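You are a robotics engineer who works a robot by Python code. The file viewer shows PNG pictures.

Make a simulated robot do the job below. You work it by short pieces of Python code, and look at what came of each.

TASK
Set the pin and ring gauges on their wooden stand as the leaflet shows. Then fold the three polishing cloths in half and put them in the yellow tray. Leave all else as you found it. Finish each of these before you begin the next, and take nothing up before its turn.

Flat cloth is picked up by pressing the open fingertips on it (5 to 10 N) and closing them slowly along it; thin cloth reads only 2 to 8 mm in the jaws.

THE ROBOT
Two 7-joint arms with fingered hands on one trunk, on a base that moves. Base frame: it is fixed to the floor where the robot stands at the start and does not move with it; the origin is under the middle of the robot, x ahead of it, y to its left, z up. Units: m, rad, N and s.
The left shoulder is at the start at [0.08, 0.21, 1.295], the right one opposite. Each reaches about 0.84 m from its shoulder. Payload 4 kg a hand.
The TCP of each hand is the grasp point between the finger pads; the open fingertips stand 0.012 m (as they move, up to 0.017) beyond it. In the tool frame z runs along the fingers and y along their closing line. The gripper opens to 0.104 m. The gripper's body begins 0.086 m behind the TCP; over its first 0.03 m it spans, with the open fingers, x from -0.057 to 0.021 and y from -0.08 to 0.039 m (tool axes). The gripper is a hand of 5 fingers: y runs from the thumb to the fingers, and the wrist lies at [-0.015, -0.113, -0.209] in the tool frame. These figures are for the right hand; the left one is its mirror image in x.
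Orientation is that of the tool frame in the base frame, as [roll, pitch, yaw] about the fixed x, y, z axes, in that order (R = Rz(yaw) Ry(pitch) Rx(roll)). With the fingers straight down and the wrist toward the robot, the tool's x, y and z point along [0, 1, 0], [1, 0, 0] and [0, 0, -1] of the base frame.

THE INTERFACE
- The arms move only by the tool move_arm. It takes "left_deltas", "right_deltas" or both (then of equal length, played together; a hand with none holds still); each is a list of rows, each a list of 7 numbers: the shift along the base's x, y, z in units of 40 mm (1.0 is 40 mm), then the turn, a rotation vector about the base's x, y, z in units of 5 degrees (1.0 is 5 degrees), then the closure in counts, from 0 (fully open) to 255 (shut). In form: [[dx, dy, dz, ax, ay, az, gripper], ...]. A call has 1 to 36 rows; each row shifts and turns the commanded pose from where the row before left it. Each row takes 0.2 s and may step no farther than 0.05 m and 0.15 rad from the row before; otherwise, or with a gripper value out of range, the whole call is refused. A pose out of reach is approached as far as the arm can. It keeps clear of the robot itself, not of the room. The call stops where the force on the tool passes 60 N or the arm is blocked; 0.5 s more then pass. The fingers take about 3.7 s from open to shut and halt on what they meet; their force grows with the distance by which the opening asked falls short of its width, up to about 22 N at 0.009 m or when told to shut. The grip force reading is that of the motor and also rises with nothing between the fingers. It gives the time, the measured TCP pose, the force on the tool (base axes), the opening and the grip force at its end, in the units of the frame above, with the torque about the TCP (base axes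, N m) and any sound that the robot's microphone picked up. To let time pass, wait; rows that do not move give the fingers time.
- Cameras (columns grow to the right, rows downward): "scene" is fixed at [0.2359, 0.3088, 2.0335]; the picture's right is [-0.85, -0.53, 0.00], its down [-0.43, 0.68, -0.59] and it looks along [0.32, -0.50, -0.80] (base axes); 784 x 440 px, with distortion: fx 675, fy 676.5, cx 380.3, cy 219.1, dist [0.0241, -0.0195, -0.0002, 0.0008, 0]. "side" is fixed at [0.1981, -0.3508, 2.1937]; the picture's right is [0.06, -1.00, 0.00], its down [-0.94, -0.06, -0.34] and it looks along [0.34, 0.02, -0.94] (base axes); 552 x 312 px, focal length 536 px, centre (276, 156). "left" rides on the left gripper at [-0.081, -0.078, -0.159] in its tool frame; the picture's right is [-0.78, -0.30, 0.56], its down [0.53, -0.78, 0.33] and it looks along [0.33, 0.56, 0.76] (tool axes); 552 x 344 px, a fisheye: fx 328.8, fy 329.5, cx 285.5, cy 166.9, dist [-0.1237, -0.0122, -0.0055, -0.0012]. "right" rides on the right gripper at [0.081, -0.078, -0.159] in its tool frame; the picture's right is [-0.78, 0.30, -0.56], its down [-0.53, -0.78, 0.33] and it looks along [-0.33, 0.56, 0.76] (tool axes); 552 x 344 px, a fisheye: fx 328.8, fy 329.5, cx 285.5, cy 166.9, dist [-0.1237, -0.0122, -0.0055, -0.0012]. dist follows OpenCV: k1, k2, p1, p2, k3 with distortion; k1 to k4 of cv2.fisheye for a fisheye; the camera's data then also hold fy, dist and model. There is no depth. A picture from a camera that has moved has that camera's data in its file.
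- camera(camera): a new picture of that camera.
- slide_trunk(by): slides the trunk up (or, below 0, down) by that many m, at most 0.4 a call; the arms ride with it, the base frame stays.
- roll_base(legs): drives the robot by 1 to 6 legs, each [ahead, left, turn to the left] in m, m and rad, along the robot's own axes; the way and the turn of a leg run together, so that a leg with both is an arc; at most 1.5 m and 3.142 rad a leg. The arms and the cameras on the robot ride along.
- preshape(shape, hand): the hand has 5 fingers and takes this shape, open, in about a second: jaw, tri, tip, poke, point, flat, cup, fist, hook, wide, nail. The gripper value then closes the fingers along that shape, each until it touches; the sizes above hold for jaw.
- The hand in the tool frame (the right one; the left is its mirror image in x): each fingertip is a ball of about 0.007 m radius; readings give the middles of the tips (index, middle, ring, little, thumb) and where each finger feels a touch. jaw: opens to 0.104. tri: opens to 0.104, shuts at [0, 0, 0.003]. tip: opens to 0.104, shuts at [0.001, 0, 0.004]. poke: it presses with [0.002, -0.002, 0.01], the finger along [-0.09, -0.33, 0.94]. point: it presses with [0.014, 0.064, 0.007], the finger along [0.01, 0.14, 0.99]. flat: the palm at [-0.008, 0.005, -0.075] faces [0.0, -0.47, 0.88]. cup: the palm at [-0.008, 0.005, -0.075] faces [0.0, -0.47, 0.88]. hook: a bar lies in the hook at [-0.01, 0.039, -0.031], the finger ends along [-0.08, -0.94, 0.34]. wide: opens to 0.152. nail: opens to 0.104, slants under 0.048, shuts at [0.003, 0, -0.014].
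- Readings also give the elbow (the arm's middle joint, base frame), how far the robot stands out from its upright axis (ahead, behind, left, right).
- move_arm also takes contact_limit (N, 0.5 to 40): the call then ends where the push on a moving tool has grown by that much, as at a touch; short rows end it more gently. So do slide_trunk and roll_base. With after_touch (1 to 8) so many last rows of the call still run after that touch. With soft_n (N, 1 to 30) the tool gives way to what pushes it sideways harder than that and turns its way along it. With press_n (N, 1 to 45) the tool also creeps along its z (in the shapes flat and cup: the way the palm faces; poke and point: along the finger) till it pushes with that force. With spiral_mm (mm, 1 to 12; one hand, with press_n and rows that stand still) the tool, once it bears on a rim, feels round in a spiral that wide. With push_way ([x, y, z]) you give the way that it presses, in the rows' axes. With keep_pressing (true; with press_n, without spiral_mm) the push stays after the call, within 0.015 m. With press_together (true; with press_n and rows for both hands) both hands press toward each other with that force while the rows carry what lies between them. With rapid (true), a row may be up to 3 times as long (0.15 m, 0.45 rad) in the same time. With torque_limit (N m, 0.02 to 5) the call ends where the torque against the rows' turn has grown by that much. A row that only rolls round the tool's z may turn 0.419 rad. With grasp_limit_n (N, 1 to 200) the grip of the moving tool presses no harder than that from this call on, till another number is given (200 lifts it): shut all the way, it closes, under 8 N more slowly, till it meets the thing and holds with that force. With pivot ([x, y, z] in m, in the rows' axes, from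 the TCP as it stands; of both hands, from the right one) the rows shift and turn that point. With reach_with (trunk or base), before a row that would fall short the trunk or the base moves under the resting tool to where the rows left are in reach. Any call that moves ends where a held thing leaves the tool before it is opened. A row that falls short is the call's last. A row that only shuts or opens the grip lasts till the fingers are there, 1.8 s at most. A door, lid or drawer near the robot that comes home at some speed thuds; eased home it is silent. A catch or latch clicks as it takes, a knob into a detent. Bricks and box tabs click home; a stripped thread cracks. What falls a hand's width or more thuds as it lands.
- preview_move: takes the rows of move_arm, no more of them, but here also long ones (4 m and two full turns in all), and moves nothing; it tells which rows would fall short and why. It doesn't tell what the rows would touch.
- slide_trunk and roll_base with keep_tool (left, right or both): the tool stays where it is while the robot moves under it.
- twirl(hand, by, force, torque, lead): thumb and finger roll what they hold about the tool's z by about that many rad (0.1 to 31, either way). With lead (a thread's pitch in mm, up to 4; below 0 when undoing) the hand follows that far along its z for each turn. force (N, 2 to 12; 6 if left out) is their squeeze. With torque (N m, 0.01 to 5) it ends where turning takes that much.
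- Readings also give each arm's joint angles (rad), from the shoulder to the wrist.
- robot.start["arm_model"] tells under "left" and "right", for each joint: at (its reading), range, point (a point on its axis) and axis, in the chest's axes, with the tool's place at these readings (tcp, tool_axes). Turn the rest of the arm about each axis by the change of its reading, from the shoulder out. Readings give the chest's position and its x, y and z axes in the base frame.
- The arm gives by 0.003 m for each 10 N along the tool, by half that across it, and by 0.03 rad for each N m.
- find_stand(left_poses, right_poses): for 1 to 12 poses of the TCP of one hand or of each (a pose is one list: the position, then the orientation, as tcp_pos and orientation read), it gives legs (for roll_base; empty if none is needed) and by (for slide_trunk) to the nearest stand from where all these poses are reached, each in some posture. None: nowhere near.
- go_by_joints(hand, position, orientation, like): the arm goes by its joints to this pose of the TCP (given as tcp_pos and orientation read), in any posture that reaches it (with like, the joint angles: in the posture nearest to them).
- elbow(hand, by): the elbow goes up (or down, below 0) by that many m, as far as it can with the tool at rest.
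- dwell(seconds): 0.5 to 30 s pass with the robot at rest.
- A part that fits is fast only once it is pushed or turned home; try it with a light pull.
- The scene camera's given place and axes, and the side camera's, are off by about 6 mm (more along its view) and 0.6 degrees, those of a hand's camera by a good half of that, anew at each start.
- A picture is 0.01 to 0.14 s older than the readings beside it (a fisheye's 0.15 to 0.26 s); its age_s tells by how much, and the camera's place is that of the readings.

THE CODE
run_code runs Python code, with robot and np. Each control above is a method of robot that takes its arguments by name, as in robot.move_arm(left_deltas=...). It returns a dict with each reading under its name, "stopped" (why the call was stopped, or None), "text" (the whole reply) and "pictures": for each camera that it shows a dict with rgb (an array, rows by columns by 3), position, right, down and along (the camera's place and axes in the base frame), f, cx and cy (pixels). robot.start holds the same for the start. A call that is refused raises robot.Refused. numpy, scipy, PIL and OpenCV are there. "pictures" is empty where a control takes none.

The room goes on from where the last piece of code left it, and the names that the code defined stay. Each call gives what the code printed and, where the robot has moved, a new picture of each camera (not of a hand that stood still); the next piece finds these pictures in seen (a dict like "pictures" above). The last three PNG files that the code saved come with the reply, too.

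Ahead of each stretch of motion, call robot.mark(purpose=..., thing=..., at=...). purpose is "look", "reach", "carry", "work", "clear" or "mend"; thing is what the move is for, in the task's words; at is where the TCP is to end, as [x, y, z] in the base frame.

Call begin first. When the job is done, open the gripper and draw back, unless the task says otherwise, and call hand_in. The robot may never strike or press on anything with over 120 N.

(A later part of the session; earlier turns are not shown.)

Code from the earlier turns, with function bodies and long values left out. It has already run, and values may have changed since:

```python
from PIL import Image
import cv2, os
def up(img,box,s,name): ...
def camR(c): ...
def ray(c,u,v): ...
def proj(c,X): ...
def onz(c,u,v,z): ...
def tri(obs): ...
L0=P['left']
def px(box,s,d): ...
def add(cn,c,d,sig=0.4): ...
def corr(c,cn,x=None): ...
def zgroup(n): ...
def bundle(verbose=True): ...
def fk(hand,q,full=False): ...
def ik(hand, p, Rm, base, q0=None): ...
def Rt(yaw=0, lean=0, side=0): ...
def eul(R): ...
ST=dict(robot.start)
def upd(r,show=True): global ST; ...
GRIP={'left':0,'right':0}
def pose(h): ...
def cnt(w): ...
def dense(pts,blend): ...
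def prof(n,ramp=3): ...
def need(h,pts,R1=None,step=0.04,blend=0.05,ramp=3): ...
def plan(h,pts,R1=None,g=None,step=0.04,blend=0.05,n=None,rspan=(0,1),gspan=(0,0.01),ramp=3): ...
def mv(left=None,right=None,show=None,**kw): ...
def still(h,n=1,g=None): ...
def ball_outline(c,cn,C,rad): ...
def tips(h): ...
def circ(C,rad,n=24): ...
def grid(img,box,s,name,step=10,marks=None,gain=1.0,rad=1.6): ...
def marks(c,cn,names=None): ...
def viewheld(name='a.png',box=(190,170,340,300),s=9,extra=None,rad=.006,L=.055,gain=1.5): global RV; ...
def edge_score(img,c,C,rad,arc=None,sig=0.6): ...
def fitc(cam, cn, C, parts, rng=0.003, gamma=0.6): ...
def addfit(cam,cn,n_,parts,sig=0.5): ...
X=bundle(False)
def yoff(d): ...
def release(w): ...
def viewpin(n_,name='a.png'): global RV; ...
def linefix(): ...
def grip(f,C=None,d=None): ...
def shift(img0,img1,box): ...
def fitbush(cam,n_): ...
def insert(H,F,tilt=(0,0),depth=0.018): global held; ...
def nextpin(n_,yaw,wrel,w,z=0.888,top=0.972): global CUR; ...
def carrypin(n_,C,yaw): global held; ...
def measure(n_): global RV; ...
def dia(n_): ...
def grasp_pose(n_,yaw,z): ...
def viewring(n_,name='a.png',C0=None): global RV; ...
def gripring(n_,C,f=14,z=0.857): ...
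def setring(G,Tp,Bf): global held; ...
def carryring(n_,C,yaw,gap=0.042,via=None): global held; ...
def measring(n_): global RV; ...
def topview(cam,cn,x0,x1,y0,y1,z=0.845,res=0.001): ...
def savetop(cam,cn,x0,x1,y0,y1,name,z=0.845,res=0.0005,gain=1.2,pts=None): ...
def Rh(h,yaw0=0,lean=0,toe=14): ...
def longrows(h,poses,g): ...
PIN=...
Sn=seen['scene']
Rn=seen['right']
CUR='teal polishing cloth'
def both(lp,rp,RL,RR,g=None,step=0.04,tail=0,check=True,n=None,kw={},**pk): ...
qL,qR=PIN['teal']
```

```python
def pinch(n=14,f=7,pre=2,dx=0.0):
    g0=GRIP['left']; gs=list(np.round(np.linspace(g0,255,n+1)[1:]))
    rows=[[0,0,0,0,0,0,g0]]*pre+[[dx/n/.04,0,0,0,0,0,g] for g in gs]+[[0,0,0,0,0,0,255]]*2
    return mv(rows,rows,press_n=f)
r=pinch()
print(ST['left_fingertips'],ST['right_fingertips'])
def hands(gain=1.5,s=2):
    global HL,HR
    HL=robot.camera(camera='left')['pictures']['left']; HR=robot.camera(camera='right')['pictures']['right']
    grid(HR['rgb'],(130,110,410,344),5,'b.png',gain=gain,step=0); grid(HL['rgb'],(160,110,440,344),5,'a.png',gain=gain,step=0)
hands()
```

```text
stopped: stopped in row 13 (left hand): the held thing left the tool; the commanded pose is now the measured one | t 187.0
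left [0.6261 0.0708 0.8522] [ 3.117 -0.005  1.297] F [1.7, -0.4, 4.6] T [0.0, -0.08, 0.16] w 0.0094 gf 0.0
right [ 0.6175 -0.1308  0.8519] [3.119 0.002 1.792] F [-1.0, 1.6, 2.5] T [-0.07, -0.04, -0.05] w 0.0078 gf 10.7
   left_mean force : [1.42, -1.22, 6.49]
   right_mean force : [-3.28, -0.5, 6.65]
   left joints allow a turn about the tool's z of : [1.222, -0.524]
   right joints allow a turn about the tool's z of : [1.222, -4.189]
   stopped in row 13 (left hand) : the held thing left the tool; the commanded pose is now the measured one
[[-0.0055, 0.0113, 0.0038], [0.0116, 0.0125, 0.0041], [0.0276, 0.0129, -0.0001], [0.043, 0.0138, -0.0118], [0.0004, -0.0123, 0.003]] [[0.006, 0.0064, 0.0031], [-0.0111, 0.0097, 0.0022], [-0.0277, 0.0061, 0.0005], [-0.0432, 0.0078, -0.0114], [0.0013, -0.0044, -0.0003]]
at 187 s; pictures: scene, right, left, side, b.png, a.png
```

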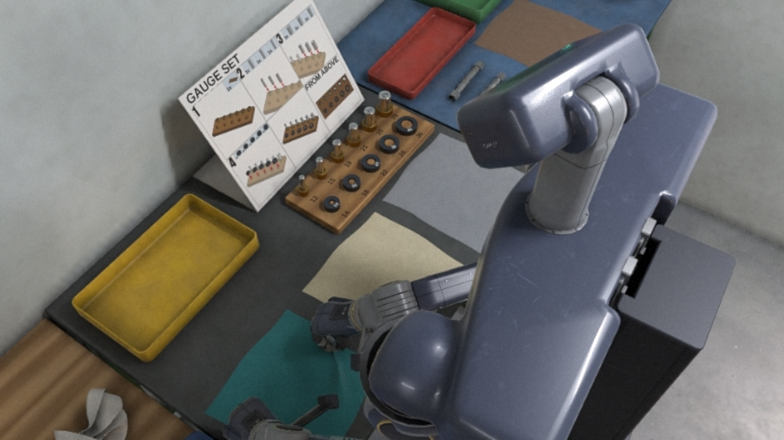

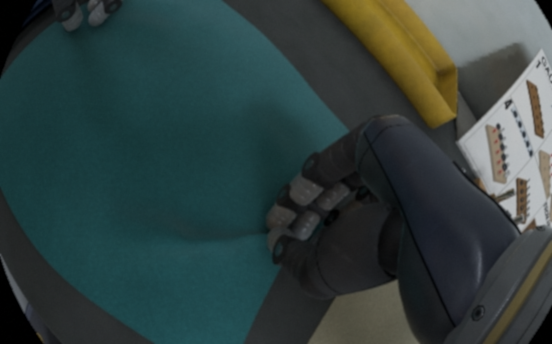

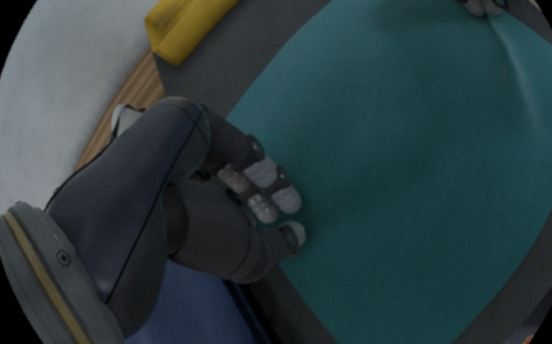

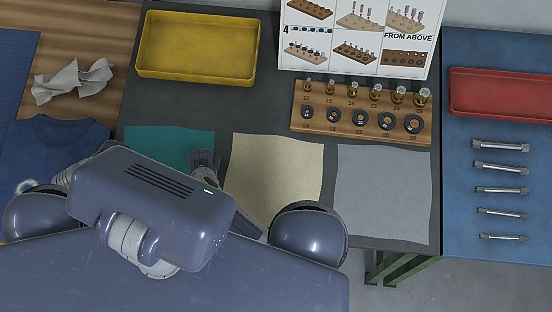

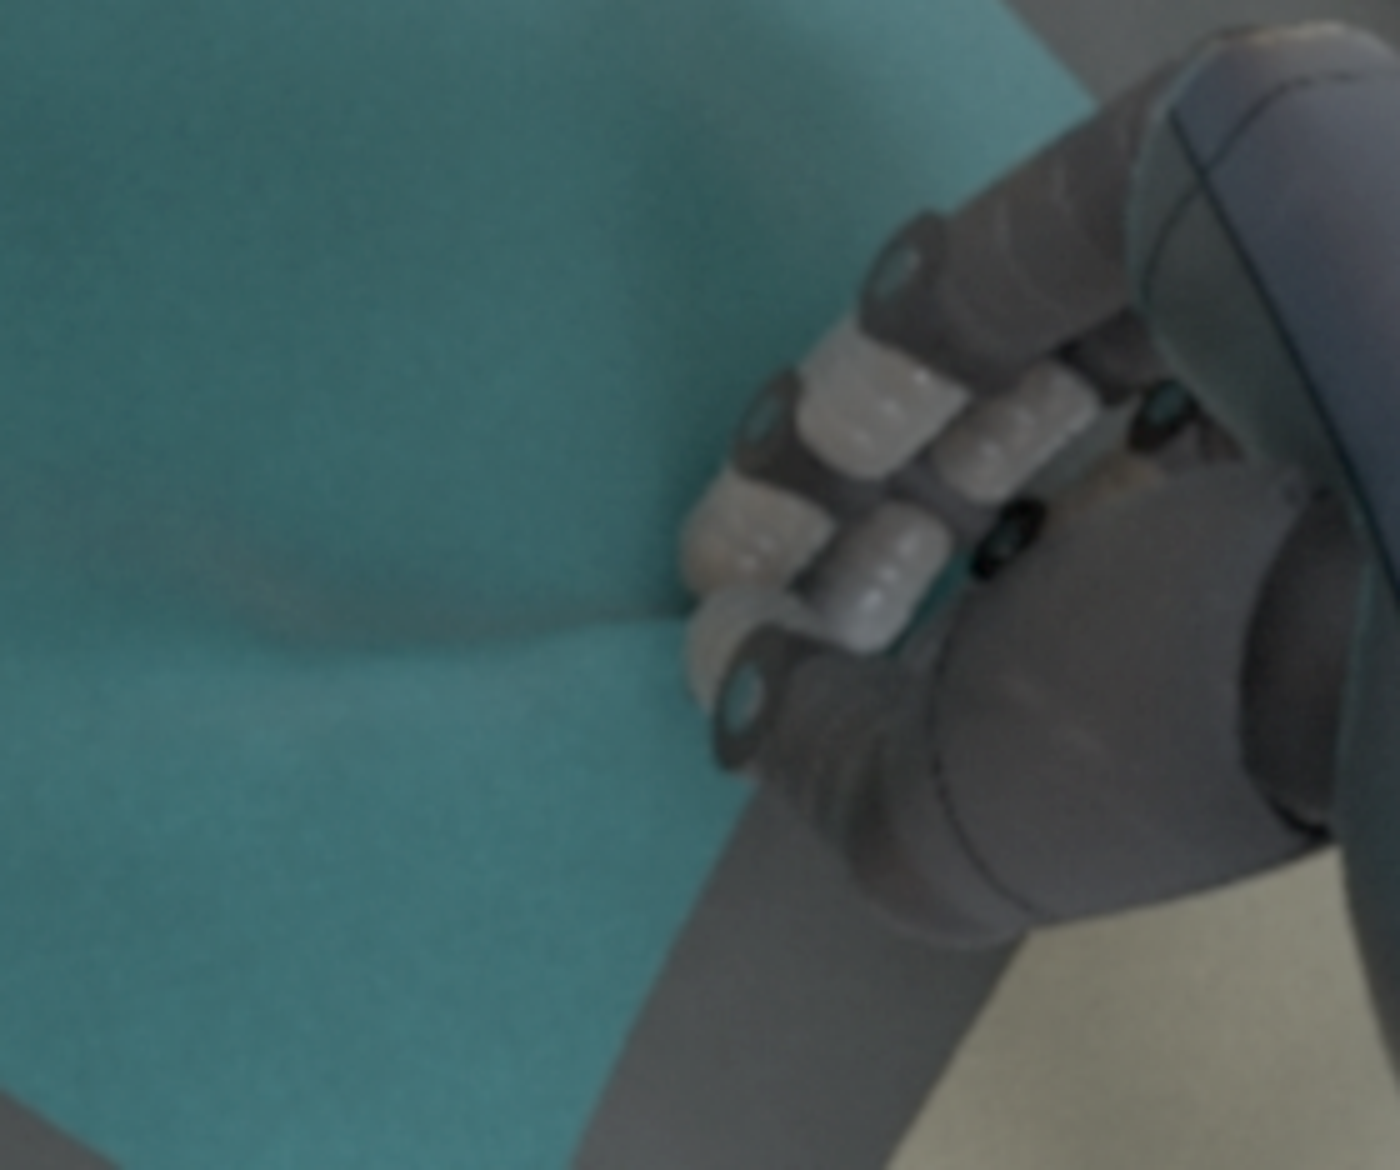

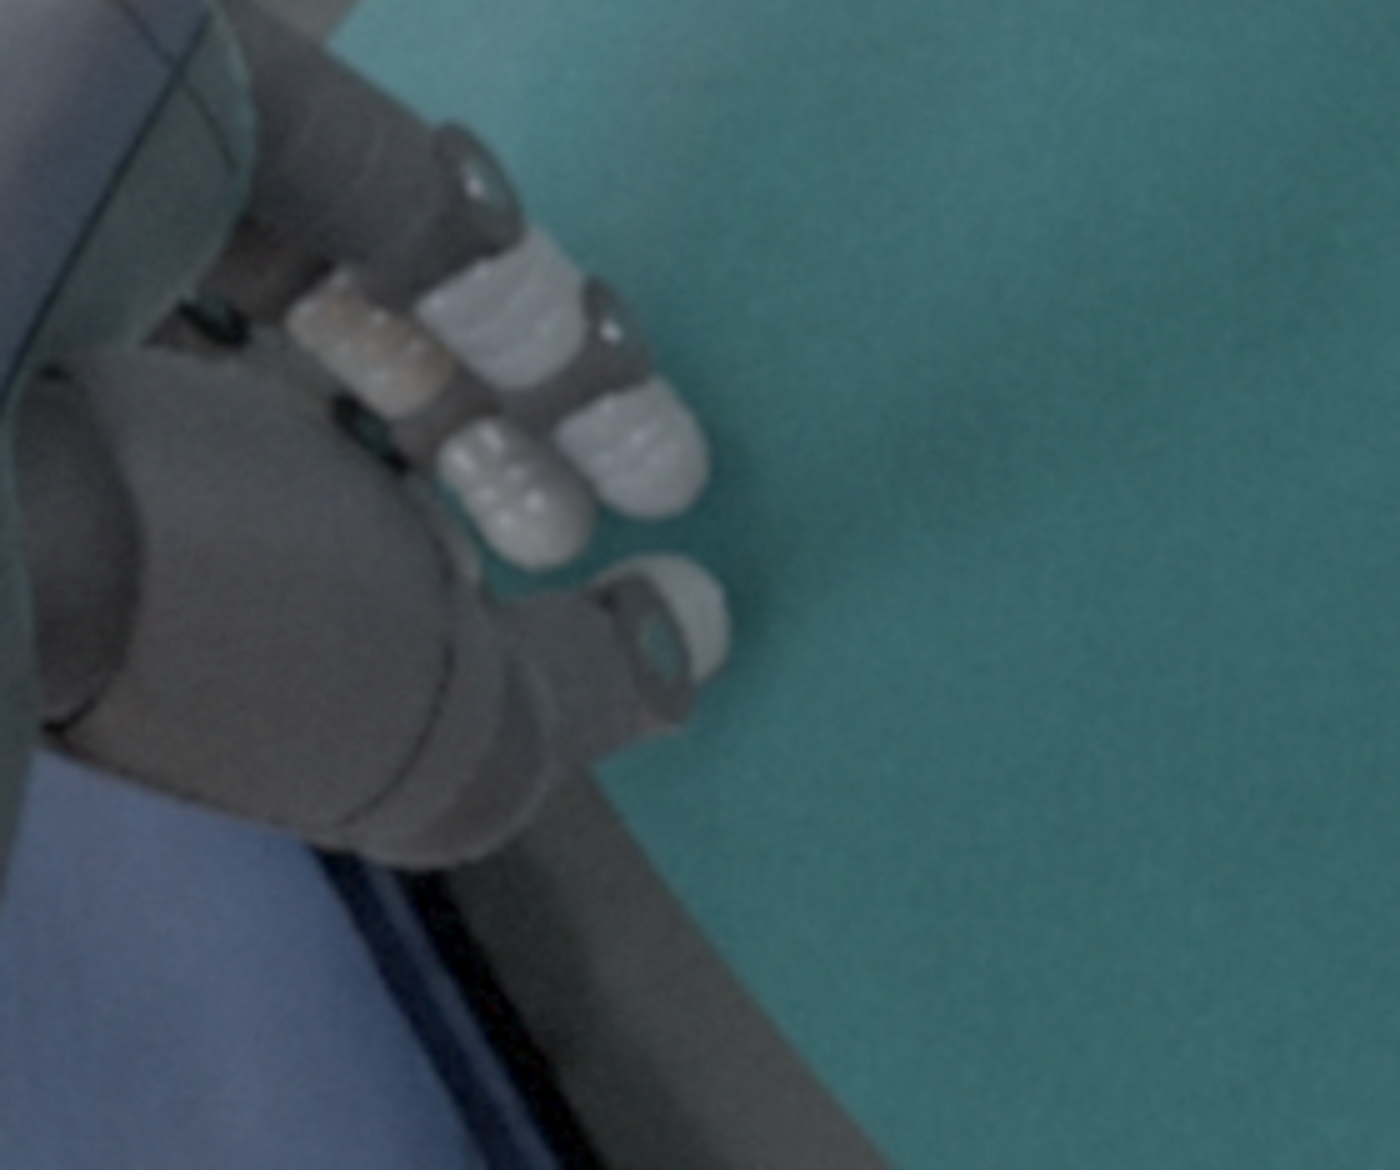

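```python
rows=[[0,0,0,0,0,0,g] for g in (238,246,255,255,255)]
r=mv(rows,[[0,0,0,0,0,0,255]]*5,press_n=7)
print(r['text'][:1500])
hands()
```

```text
stopped: None | t 193.3
left [0.6252 0.0705 0.8514] [ 3.119 -0.003  1.295] F [0.9, -2.0, 3.5] T [0.21, 0.0, 0.02] w 0.0 gf 22.2
right [ 0.6181 -0.1304  0.8516] [3.114 0.002 1.794] F [-1.0, 0.4, 7.1] T [0.09, -0.12, 0.02] w 0.0044 gf 22.2
   left_mean force : [0.86, -1.84, 4.5]
   right_mean force : [-0.89, 0.61, 6.92]
   left joints allow a turn about the tool's z of : [1.222, -0.524]
   right joints allow a turn about the tool's z of : [1.222, -4.189]
clock: 193.3
left_tcp_pos: [0.6252, 0.0705, 0.8514]
left_orientation: [3.119, -0.003, 1.295]
left_wrist_force: [0.9, -2.0, 3.5]
left_mean force: [0.86, -1.84, 4.5]
left_wrist_torque: [0.21, 0.0, 0.02]
left_gripper_width: 0.0
left_grasp_force: 22.2
left_shape: jaw
left_fingertips: [[-0.0076, 0.002, 0.0036], [0.0117, 0.0033, 0.0034], [0.0279, 0.0, 0.0001], [0.043, 0.0011, -0.0116], [0.0024, -0.0004, 0.0027]]
left_joint angles: [0.284, -0.354, 0.178, 1.979, 0.525, -1.136, -0.81]
left_elbow: [0.245, -0.011, 1.021]
right_tcp_pos: [0.6181, -0.1304, 0.8516]
right_orientation: [3.114, 0.002, 1.794]
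right_wrist_force: [-1.0, 0.4, 7.1]
right_mean force: [-0.89, 0.61, 6.92]
right_wrist_torque: [0.09, -0.12, 0.02]
right_gripper_width: 0.0044
right_grasp_force: 22.2
right_shape: jaw
right_fingertips: [[0.0065, 0.0035, 0.0016], [-0.0114, 0.0091, 0.0024], [-0.0279, 0.0032, 0.0], [-0.0429, 0.0049, -0.0116], [-0.0007, -0.0033, 0.0002]]
right_joint angles: [-0.405, -0.037, -0.576, 1.742, -0.49, -1.222, 0.801]
right_elbow: [0.339, -0.414, 0.996]
left joints allow a turn about the tool's z of: [1.222, -0.524]
right joints allow a turn about the tool's z of: [1.222, -4.189]
trunk travel left (down, up): [-0.67, 0.17]
robot x, y, heading: [0.2791, -0.1823, -0.01]
stands out: [0.39, 0.27, 0.36, 0.3]
chest position: [0.2814, -0.1829, 1.295]
chest axes: [[1.0, -0.0045, -0.0002], [0.0045, 1.0, -0.0001], [0.0002, 0.0001, 1.0]]
at 194 s; pictures: scene, right, left, side, b.png, a.png
```

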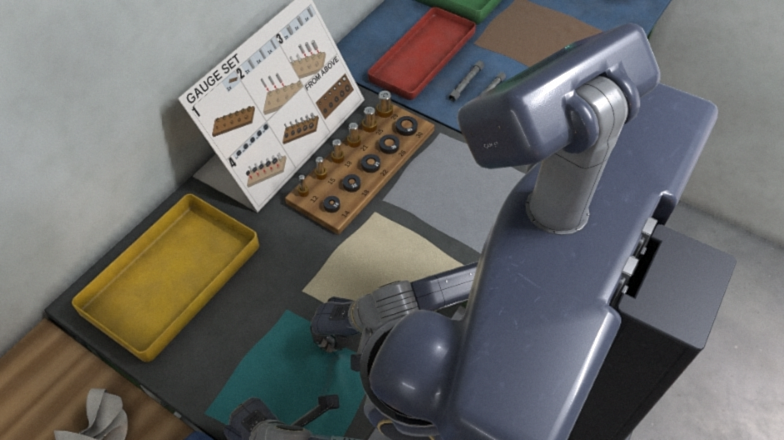

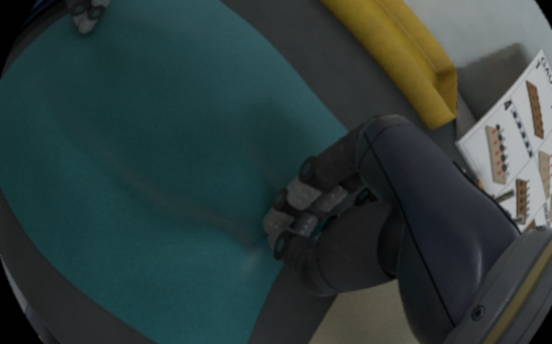

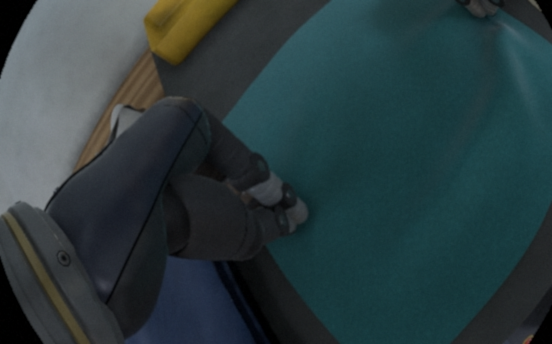

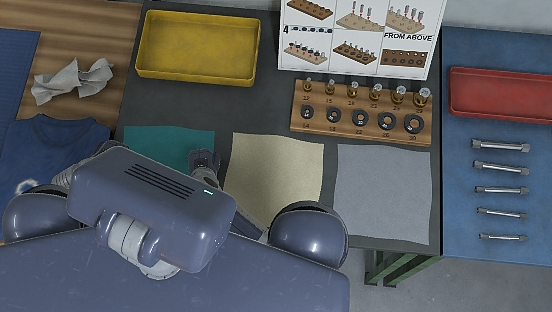

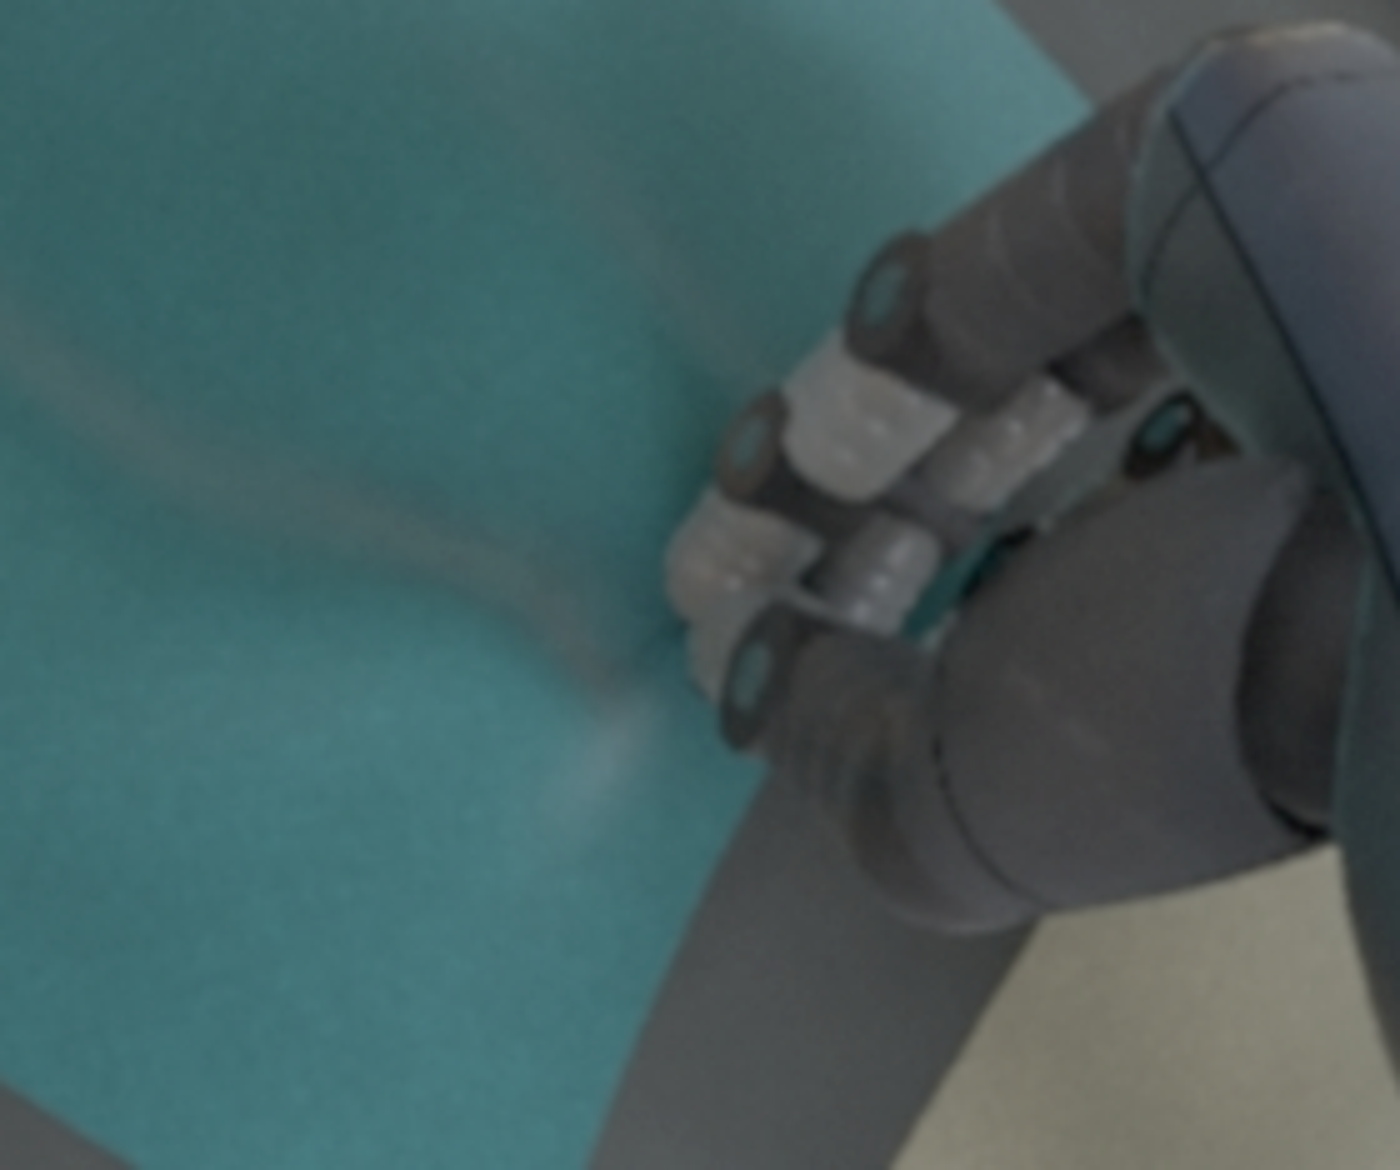

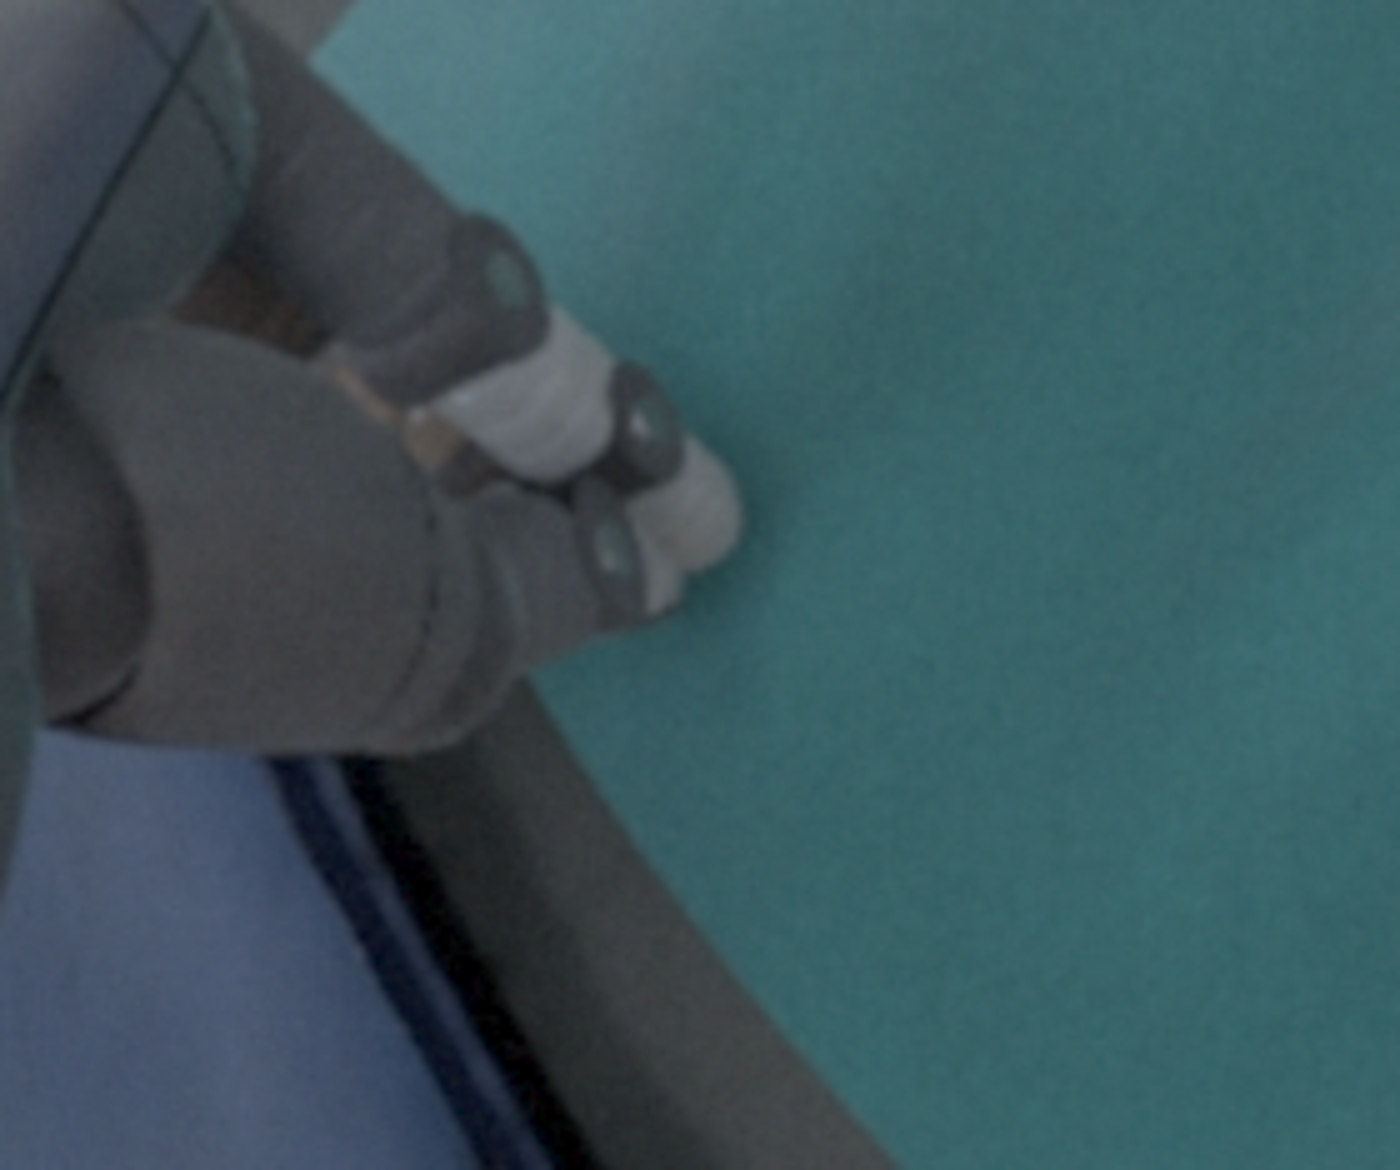

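```python
pts=[X[k][:2] for k in ('tFL','tFR','tNL','tNR')]+[t[:2] for t in tips('left')]+[t[:2] for t in tips('right')]
savetop(HR,'right',0.45,0.79,-0.2,0.14,'a.png',z=0.843,res=0.0004,gain=1.6,pts=pts)
savetop(HL,'left',0.45,0.79,-0.2,0.14,'b.png',z=0.843,res=0.0004,gain=1.6,pts=pts)
a=savetop(L0,'left',0.45,0.79,-0.2,0.14,'c.png',z=0.845,res=0.0004,gain=1.6,pts=pts)
```

```text
at 194 s; pictures: a.png, b.png, c.png
```

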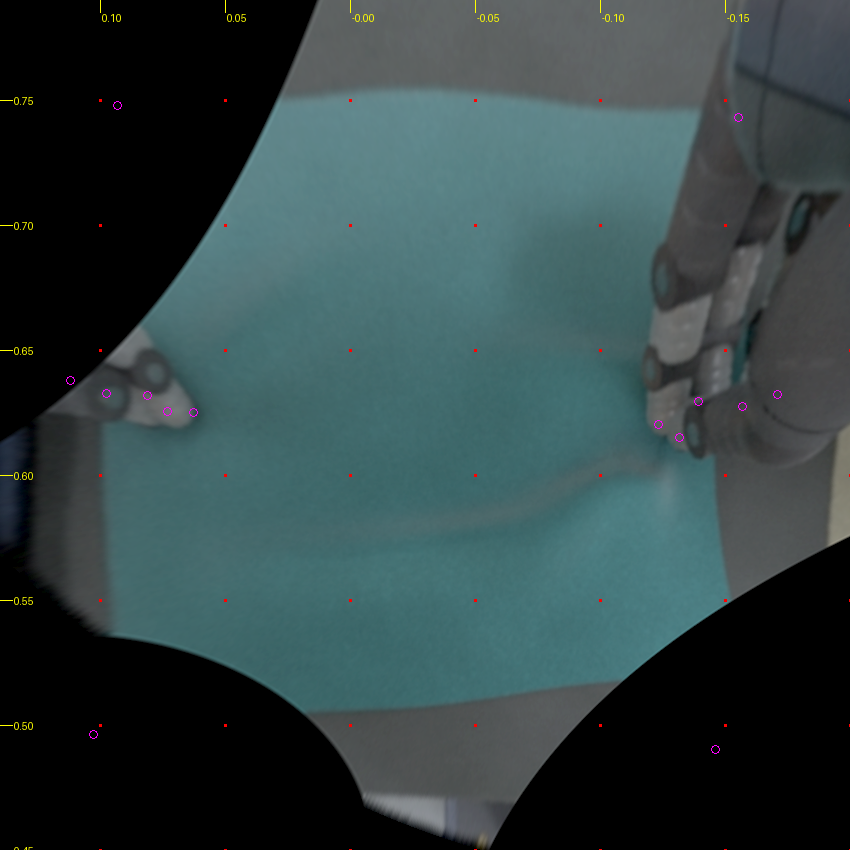

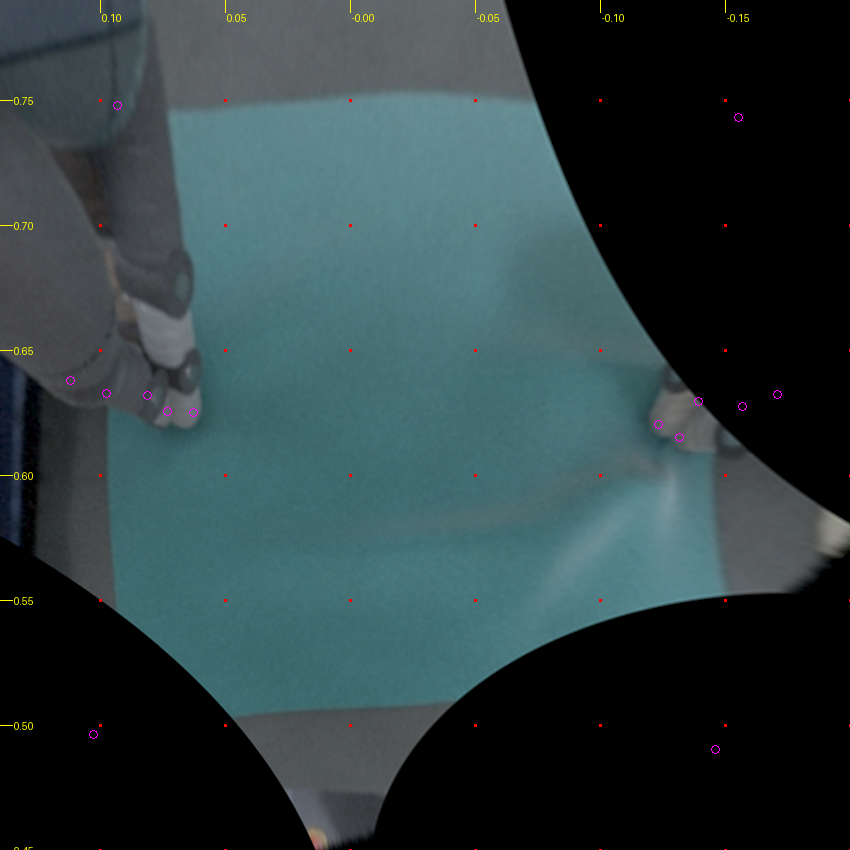

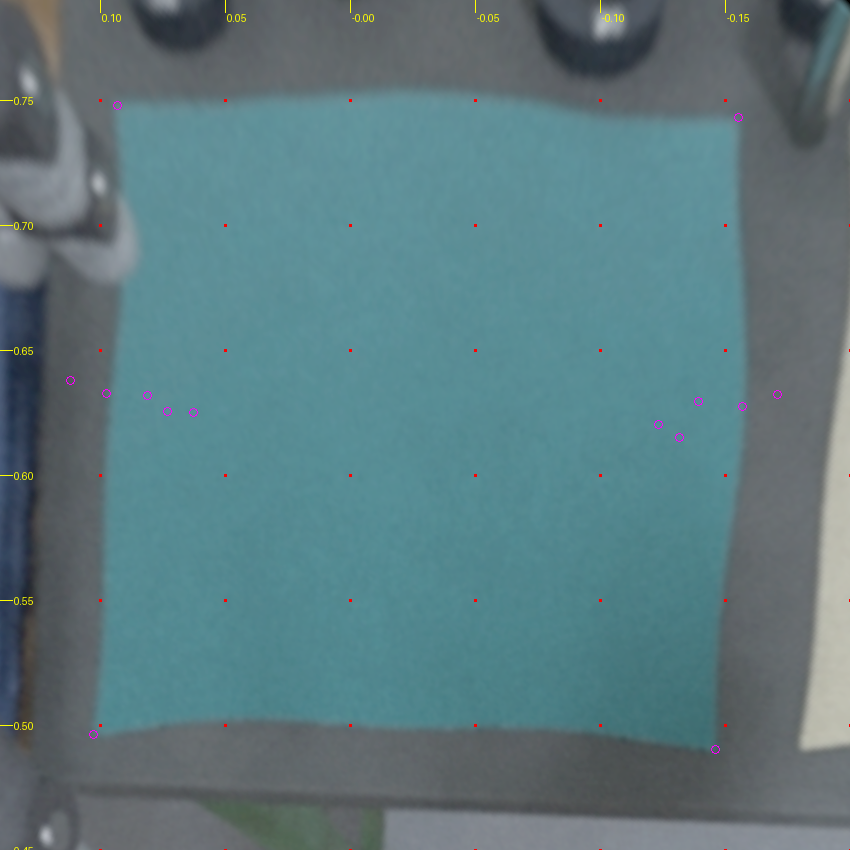

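```python
robot.mark(purpose='mend',thing=CUR,at=[0.638,-0.128,0.858])
g=cnt(0.048)
r=mv(still('left',1,cnt(0.012)),still('right',1,cnt(0.014)),show=False)
r=both([[0.624,0.069,0.859]],[[0.638,-0.126,0.859]],Rh('left',-1.5,2.5),Rh('right',-1.5,2.5),g=g,n=6,tail=2,ramp=0)
hands()
pts=[t[:2] for t in tips('left')]+[t[:2] for t in tips('right')]
savetop(HR,'right',0.45,0.79,-0.2,0.14,'a.png',z=0.843,res=0.0004,gain=1.6,pts=pts)
savetop(HL,'left',0.45,0.79,-0.2,0.14,'b.png',z=0.843,res=0.0004,gain=1.6,pts=pts)
print(tips('left'),tips('right'))
```

```text
stopped: None | t 197.9
left [0.6234 0.0693 0.8567] [ 3.101 -0.016  1.296] F [1.2, -0.9, -0.5] T [0.28, 0.01, -0.03] w 0.049 gf 0.1
right [ 0.6377 -0.1262  0.854 ] [3.103 0.009 1.792] F [2.7, 1.1, 5.1] T [-0.09, 0.47, -0.04] w 0.0476 gf 0.0
   left_mean force : [0.87, -0.93, -0.67]
   right_mean force : [2.64, 1.01, 4.98]
   left joints allow a turn about the tool's z of : [1.222, -0.524]
   right joints allow a turn about the tool's z of : [2.793, -4.014]
[[0.6518 0.0554 0.854 ]
 [0.6562 0.0714 0.8544]
 [0.6616 0.0876 0.8585]
 [0.666  0.1012 0.8711]
 [0.5923 0.0782 0.8525]] [[ 0.6669 -0.1137  0.8515]
 [ 0.6713 -0.1305  0.8512]
 [ 0.6751 -0.1466  0.855 ]
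 [ 0.6801 -0.16    0.8679]
 [ 0.6069 -0.1331  0.8497]]
at 198 s; pictures: scene, right, left, side, a.png, b.png
```

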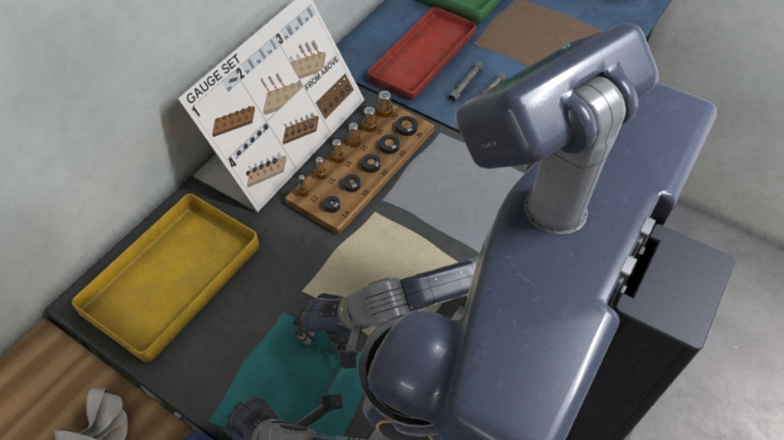

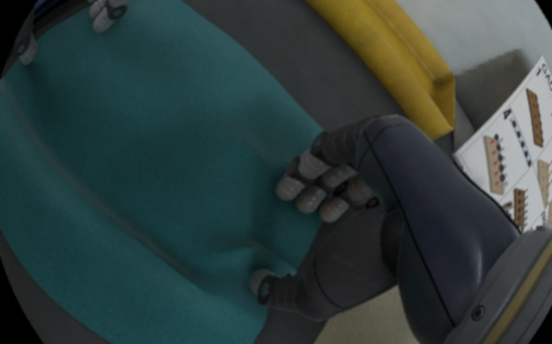

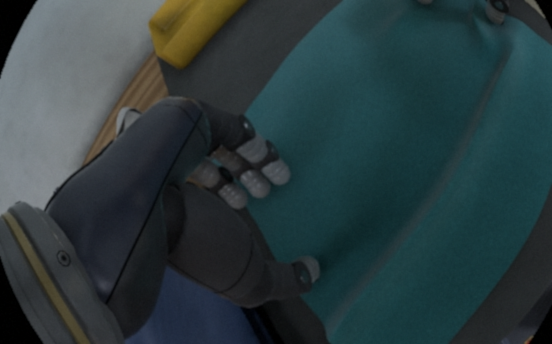

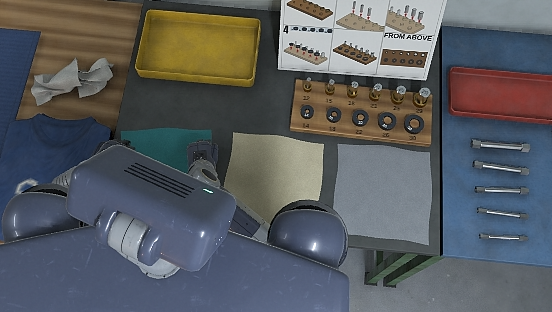

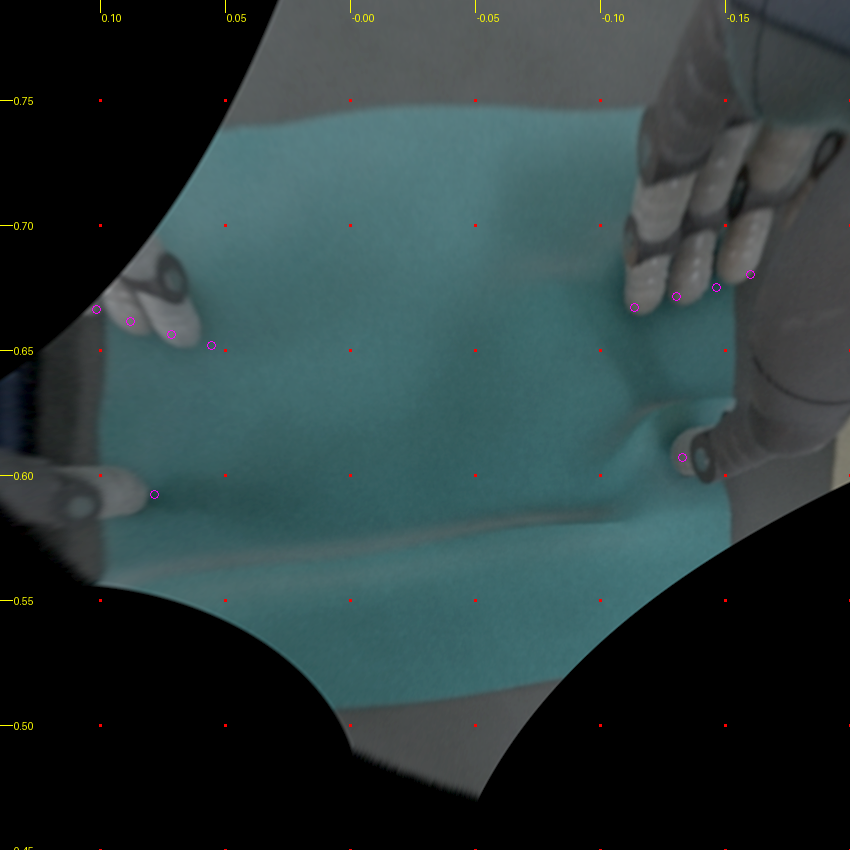

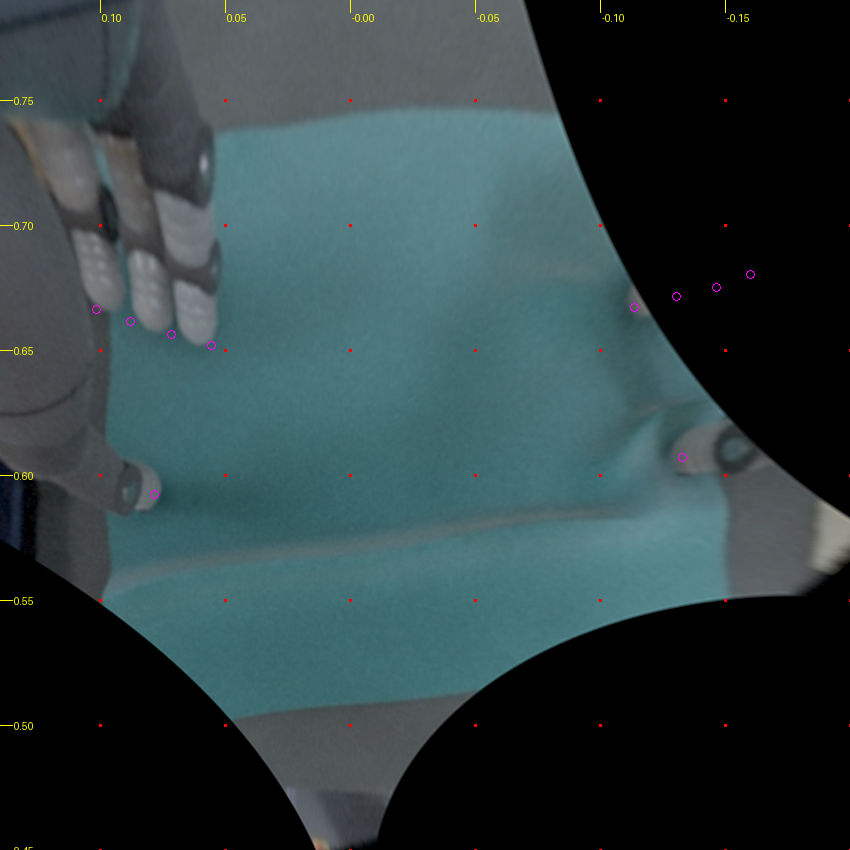

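```python
def pinchrows(h,dx,pre=3,shift=0.0):
    g0=GRIP[h]; gs=[]; g=g0
    while g+12<=222: g+=12; gs+=[g,g]
    tot=255-g0; rows=[[shift/.04,0,0,0,0,0,g0]]+[[0,0,0,0,0,0,g0]]*(pre-1)
    n=len(gs); d1=dx*(gs[-1]-g0)/(tot-8)
    rows+=[[d1/n/.04,0,0,0,0,0,g] for g in gs]
    rows+=[[(dx-d1)/3/.04,0,0,0,0,0,255]]*3+[[0,0,0,0,0,0,255]]
    return rows
robot.mark(purpose='work',thing=CUR,at=[0.645,-0.126,0.852])
r=mv(pinchrows('left',0.018,4,-0.006),pinchrows('right',0.007,4),press_n=8)
print(ST['left_fingertips'],ST['right_fingertips'])
def tops(x0=0.45,x1=0.79,y0=-0.2,y1=0.14,z=0.843):
    hands()
    pts=[t[:2] for t in tips('left')]+[t[:2] for t in tips('right')]
    a=topview(HL,'left',x0,x1,y0,y1,z,0.0005)
    savetop(HL,'left',x0,x1,y0,y1,'t1.png',z=z,gain=1.6,pts=pts); savetop(HR,'right',x0,x1,y0,y1,'t2.png',z=z,gain=1.6,pts=pts)
    Image.fromarray(np.hstack([np.array(Image.open('t1.png')),np.array(Image.open('t2.png'))])).save('c.png')
    os.remove('t1.png');os.remove('t2.png')
tops()
```

```text
stopped: stopped in row 5 (right hand): the held thing left the tool; the commanded pose is now the measured one | t 199.8
left [0.6195 0.0686 0.853 ] [ 3.108 -0.014  1.297] F [2.0, -1.4, 2.4] T [0.21, 0.21, -0.22] w 0.0398 gf 0.1
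right [ 0.637  -0.1261  0.8536] [3.112 0.007 1.792] F [1.6, 0.7, 4.3] T [-0.05, 0.23, -0.03] w 0.0418 gf 0.1
   left_touch : [None, None, None, None, [-0.0038, -0.0297, 0.0116]]
   left joints allow a turn about the tool's z of : [1.222, -0.349]
   right joints allow a turn about the tool's z of : [2.793, -4.014]
   stopped in row 5 (right hand) : the held thing left the tool; the commanded pose is now the measured one
[[-0.0061, 0.0282, 0.0033], [0.0112, 0.0275, 0.0039], [0.0282, 0.0287, 0.0008], [0.0437, 0.0311, -0.0125], [-0.0002, -0.0275, 0.0032]] [[0.006, 0.0292, 0.0043], [-0.0111, 0.0288, 0.0043], [-0.0276, 0.0296, 0.0006], [-0.0419, 0.0309, -0.0119], [-0.0004, -0.0279, 0.0029]]
at 200 s; pictures: scene, right, left, side, b.png, a.png, c.png
```

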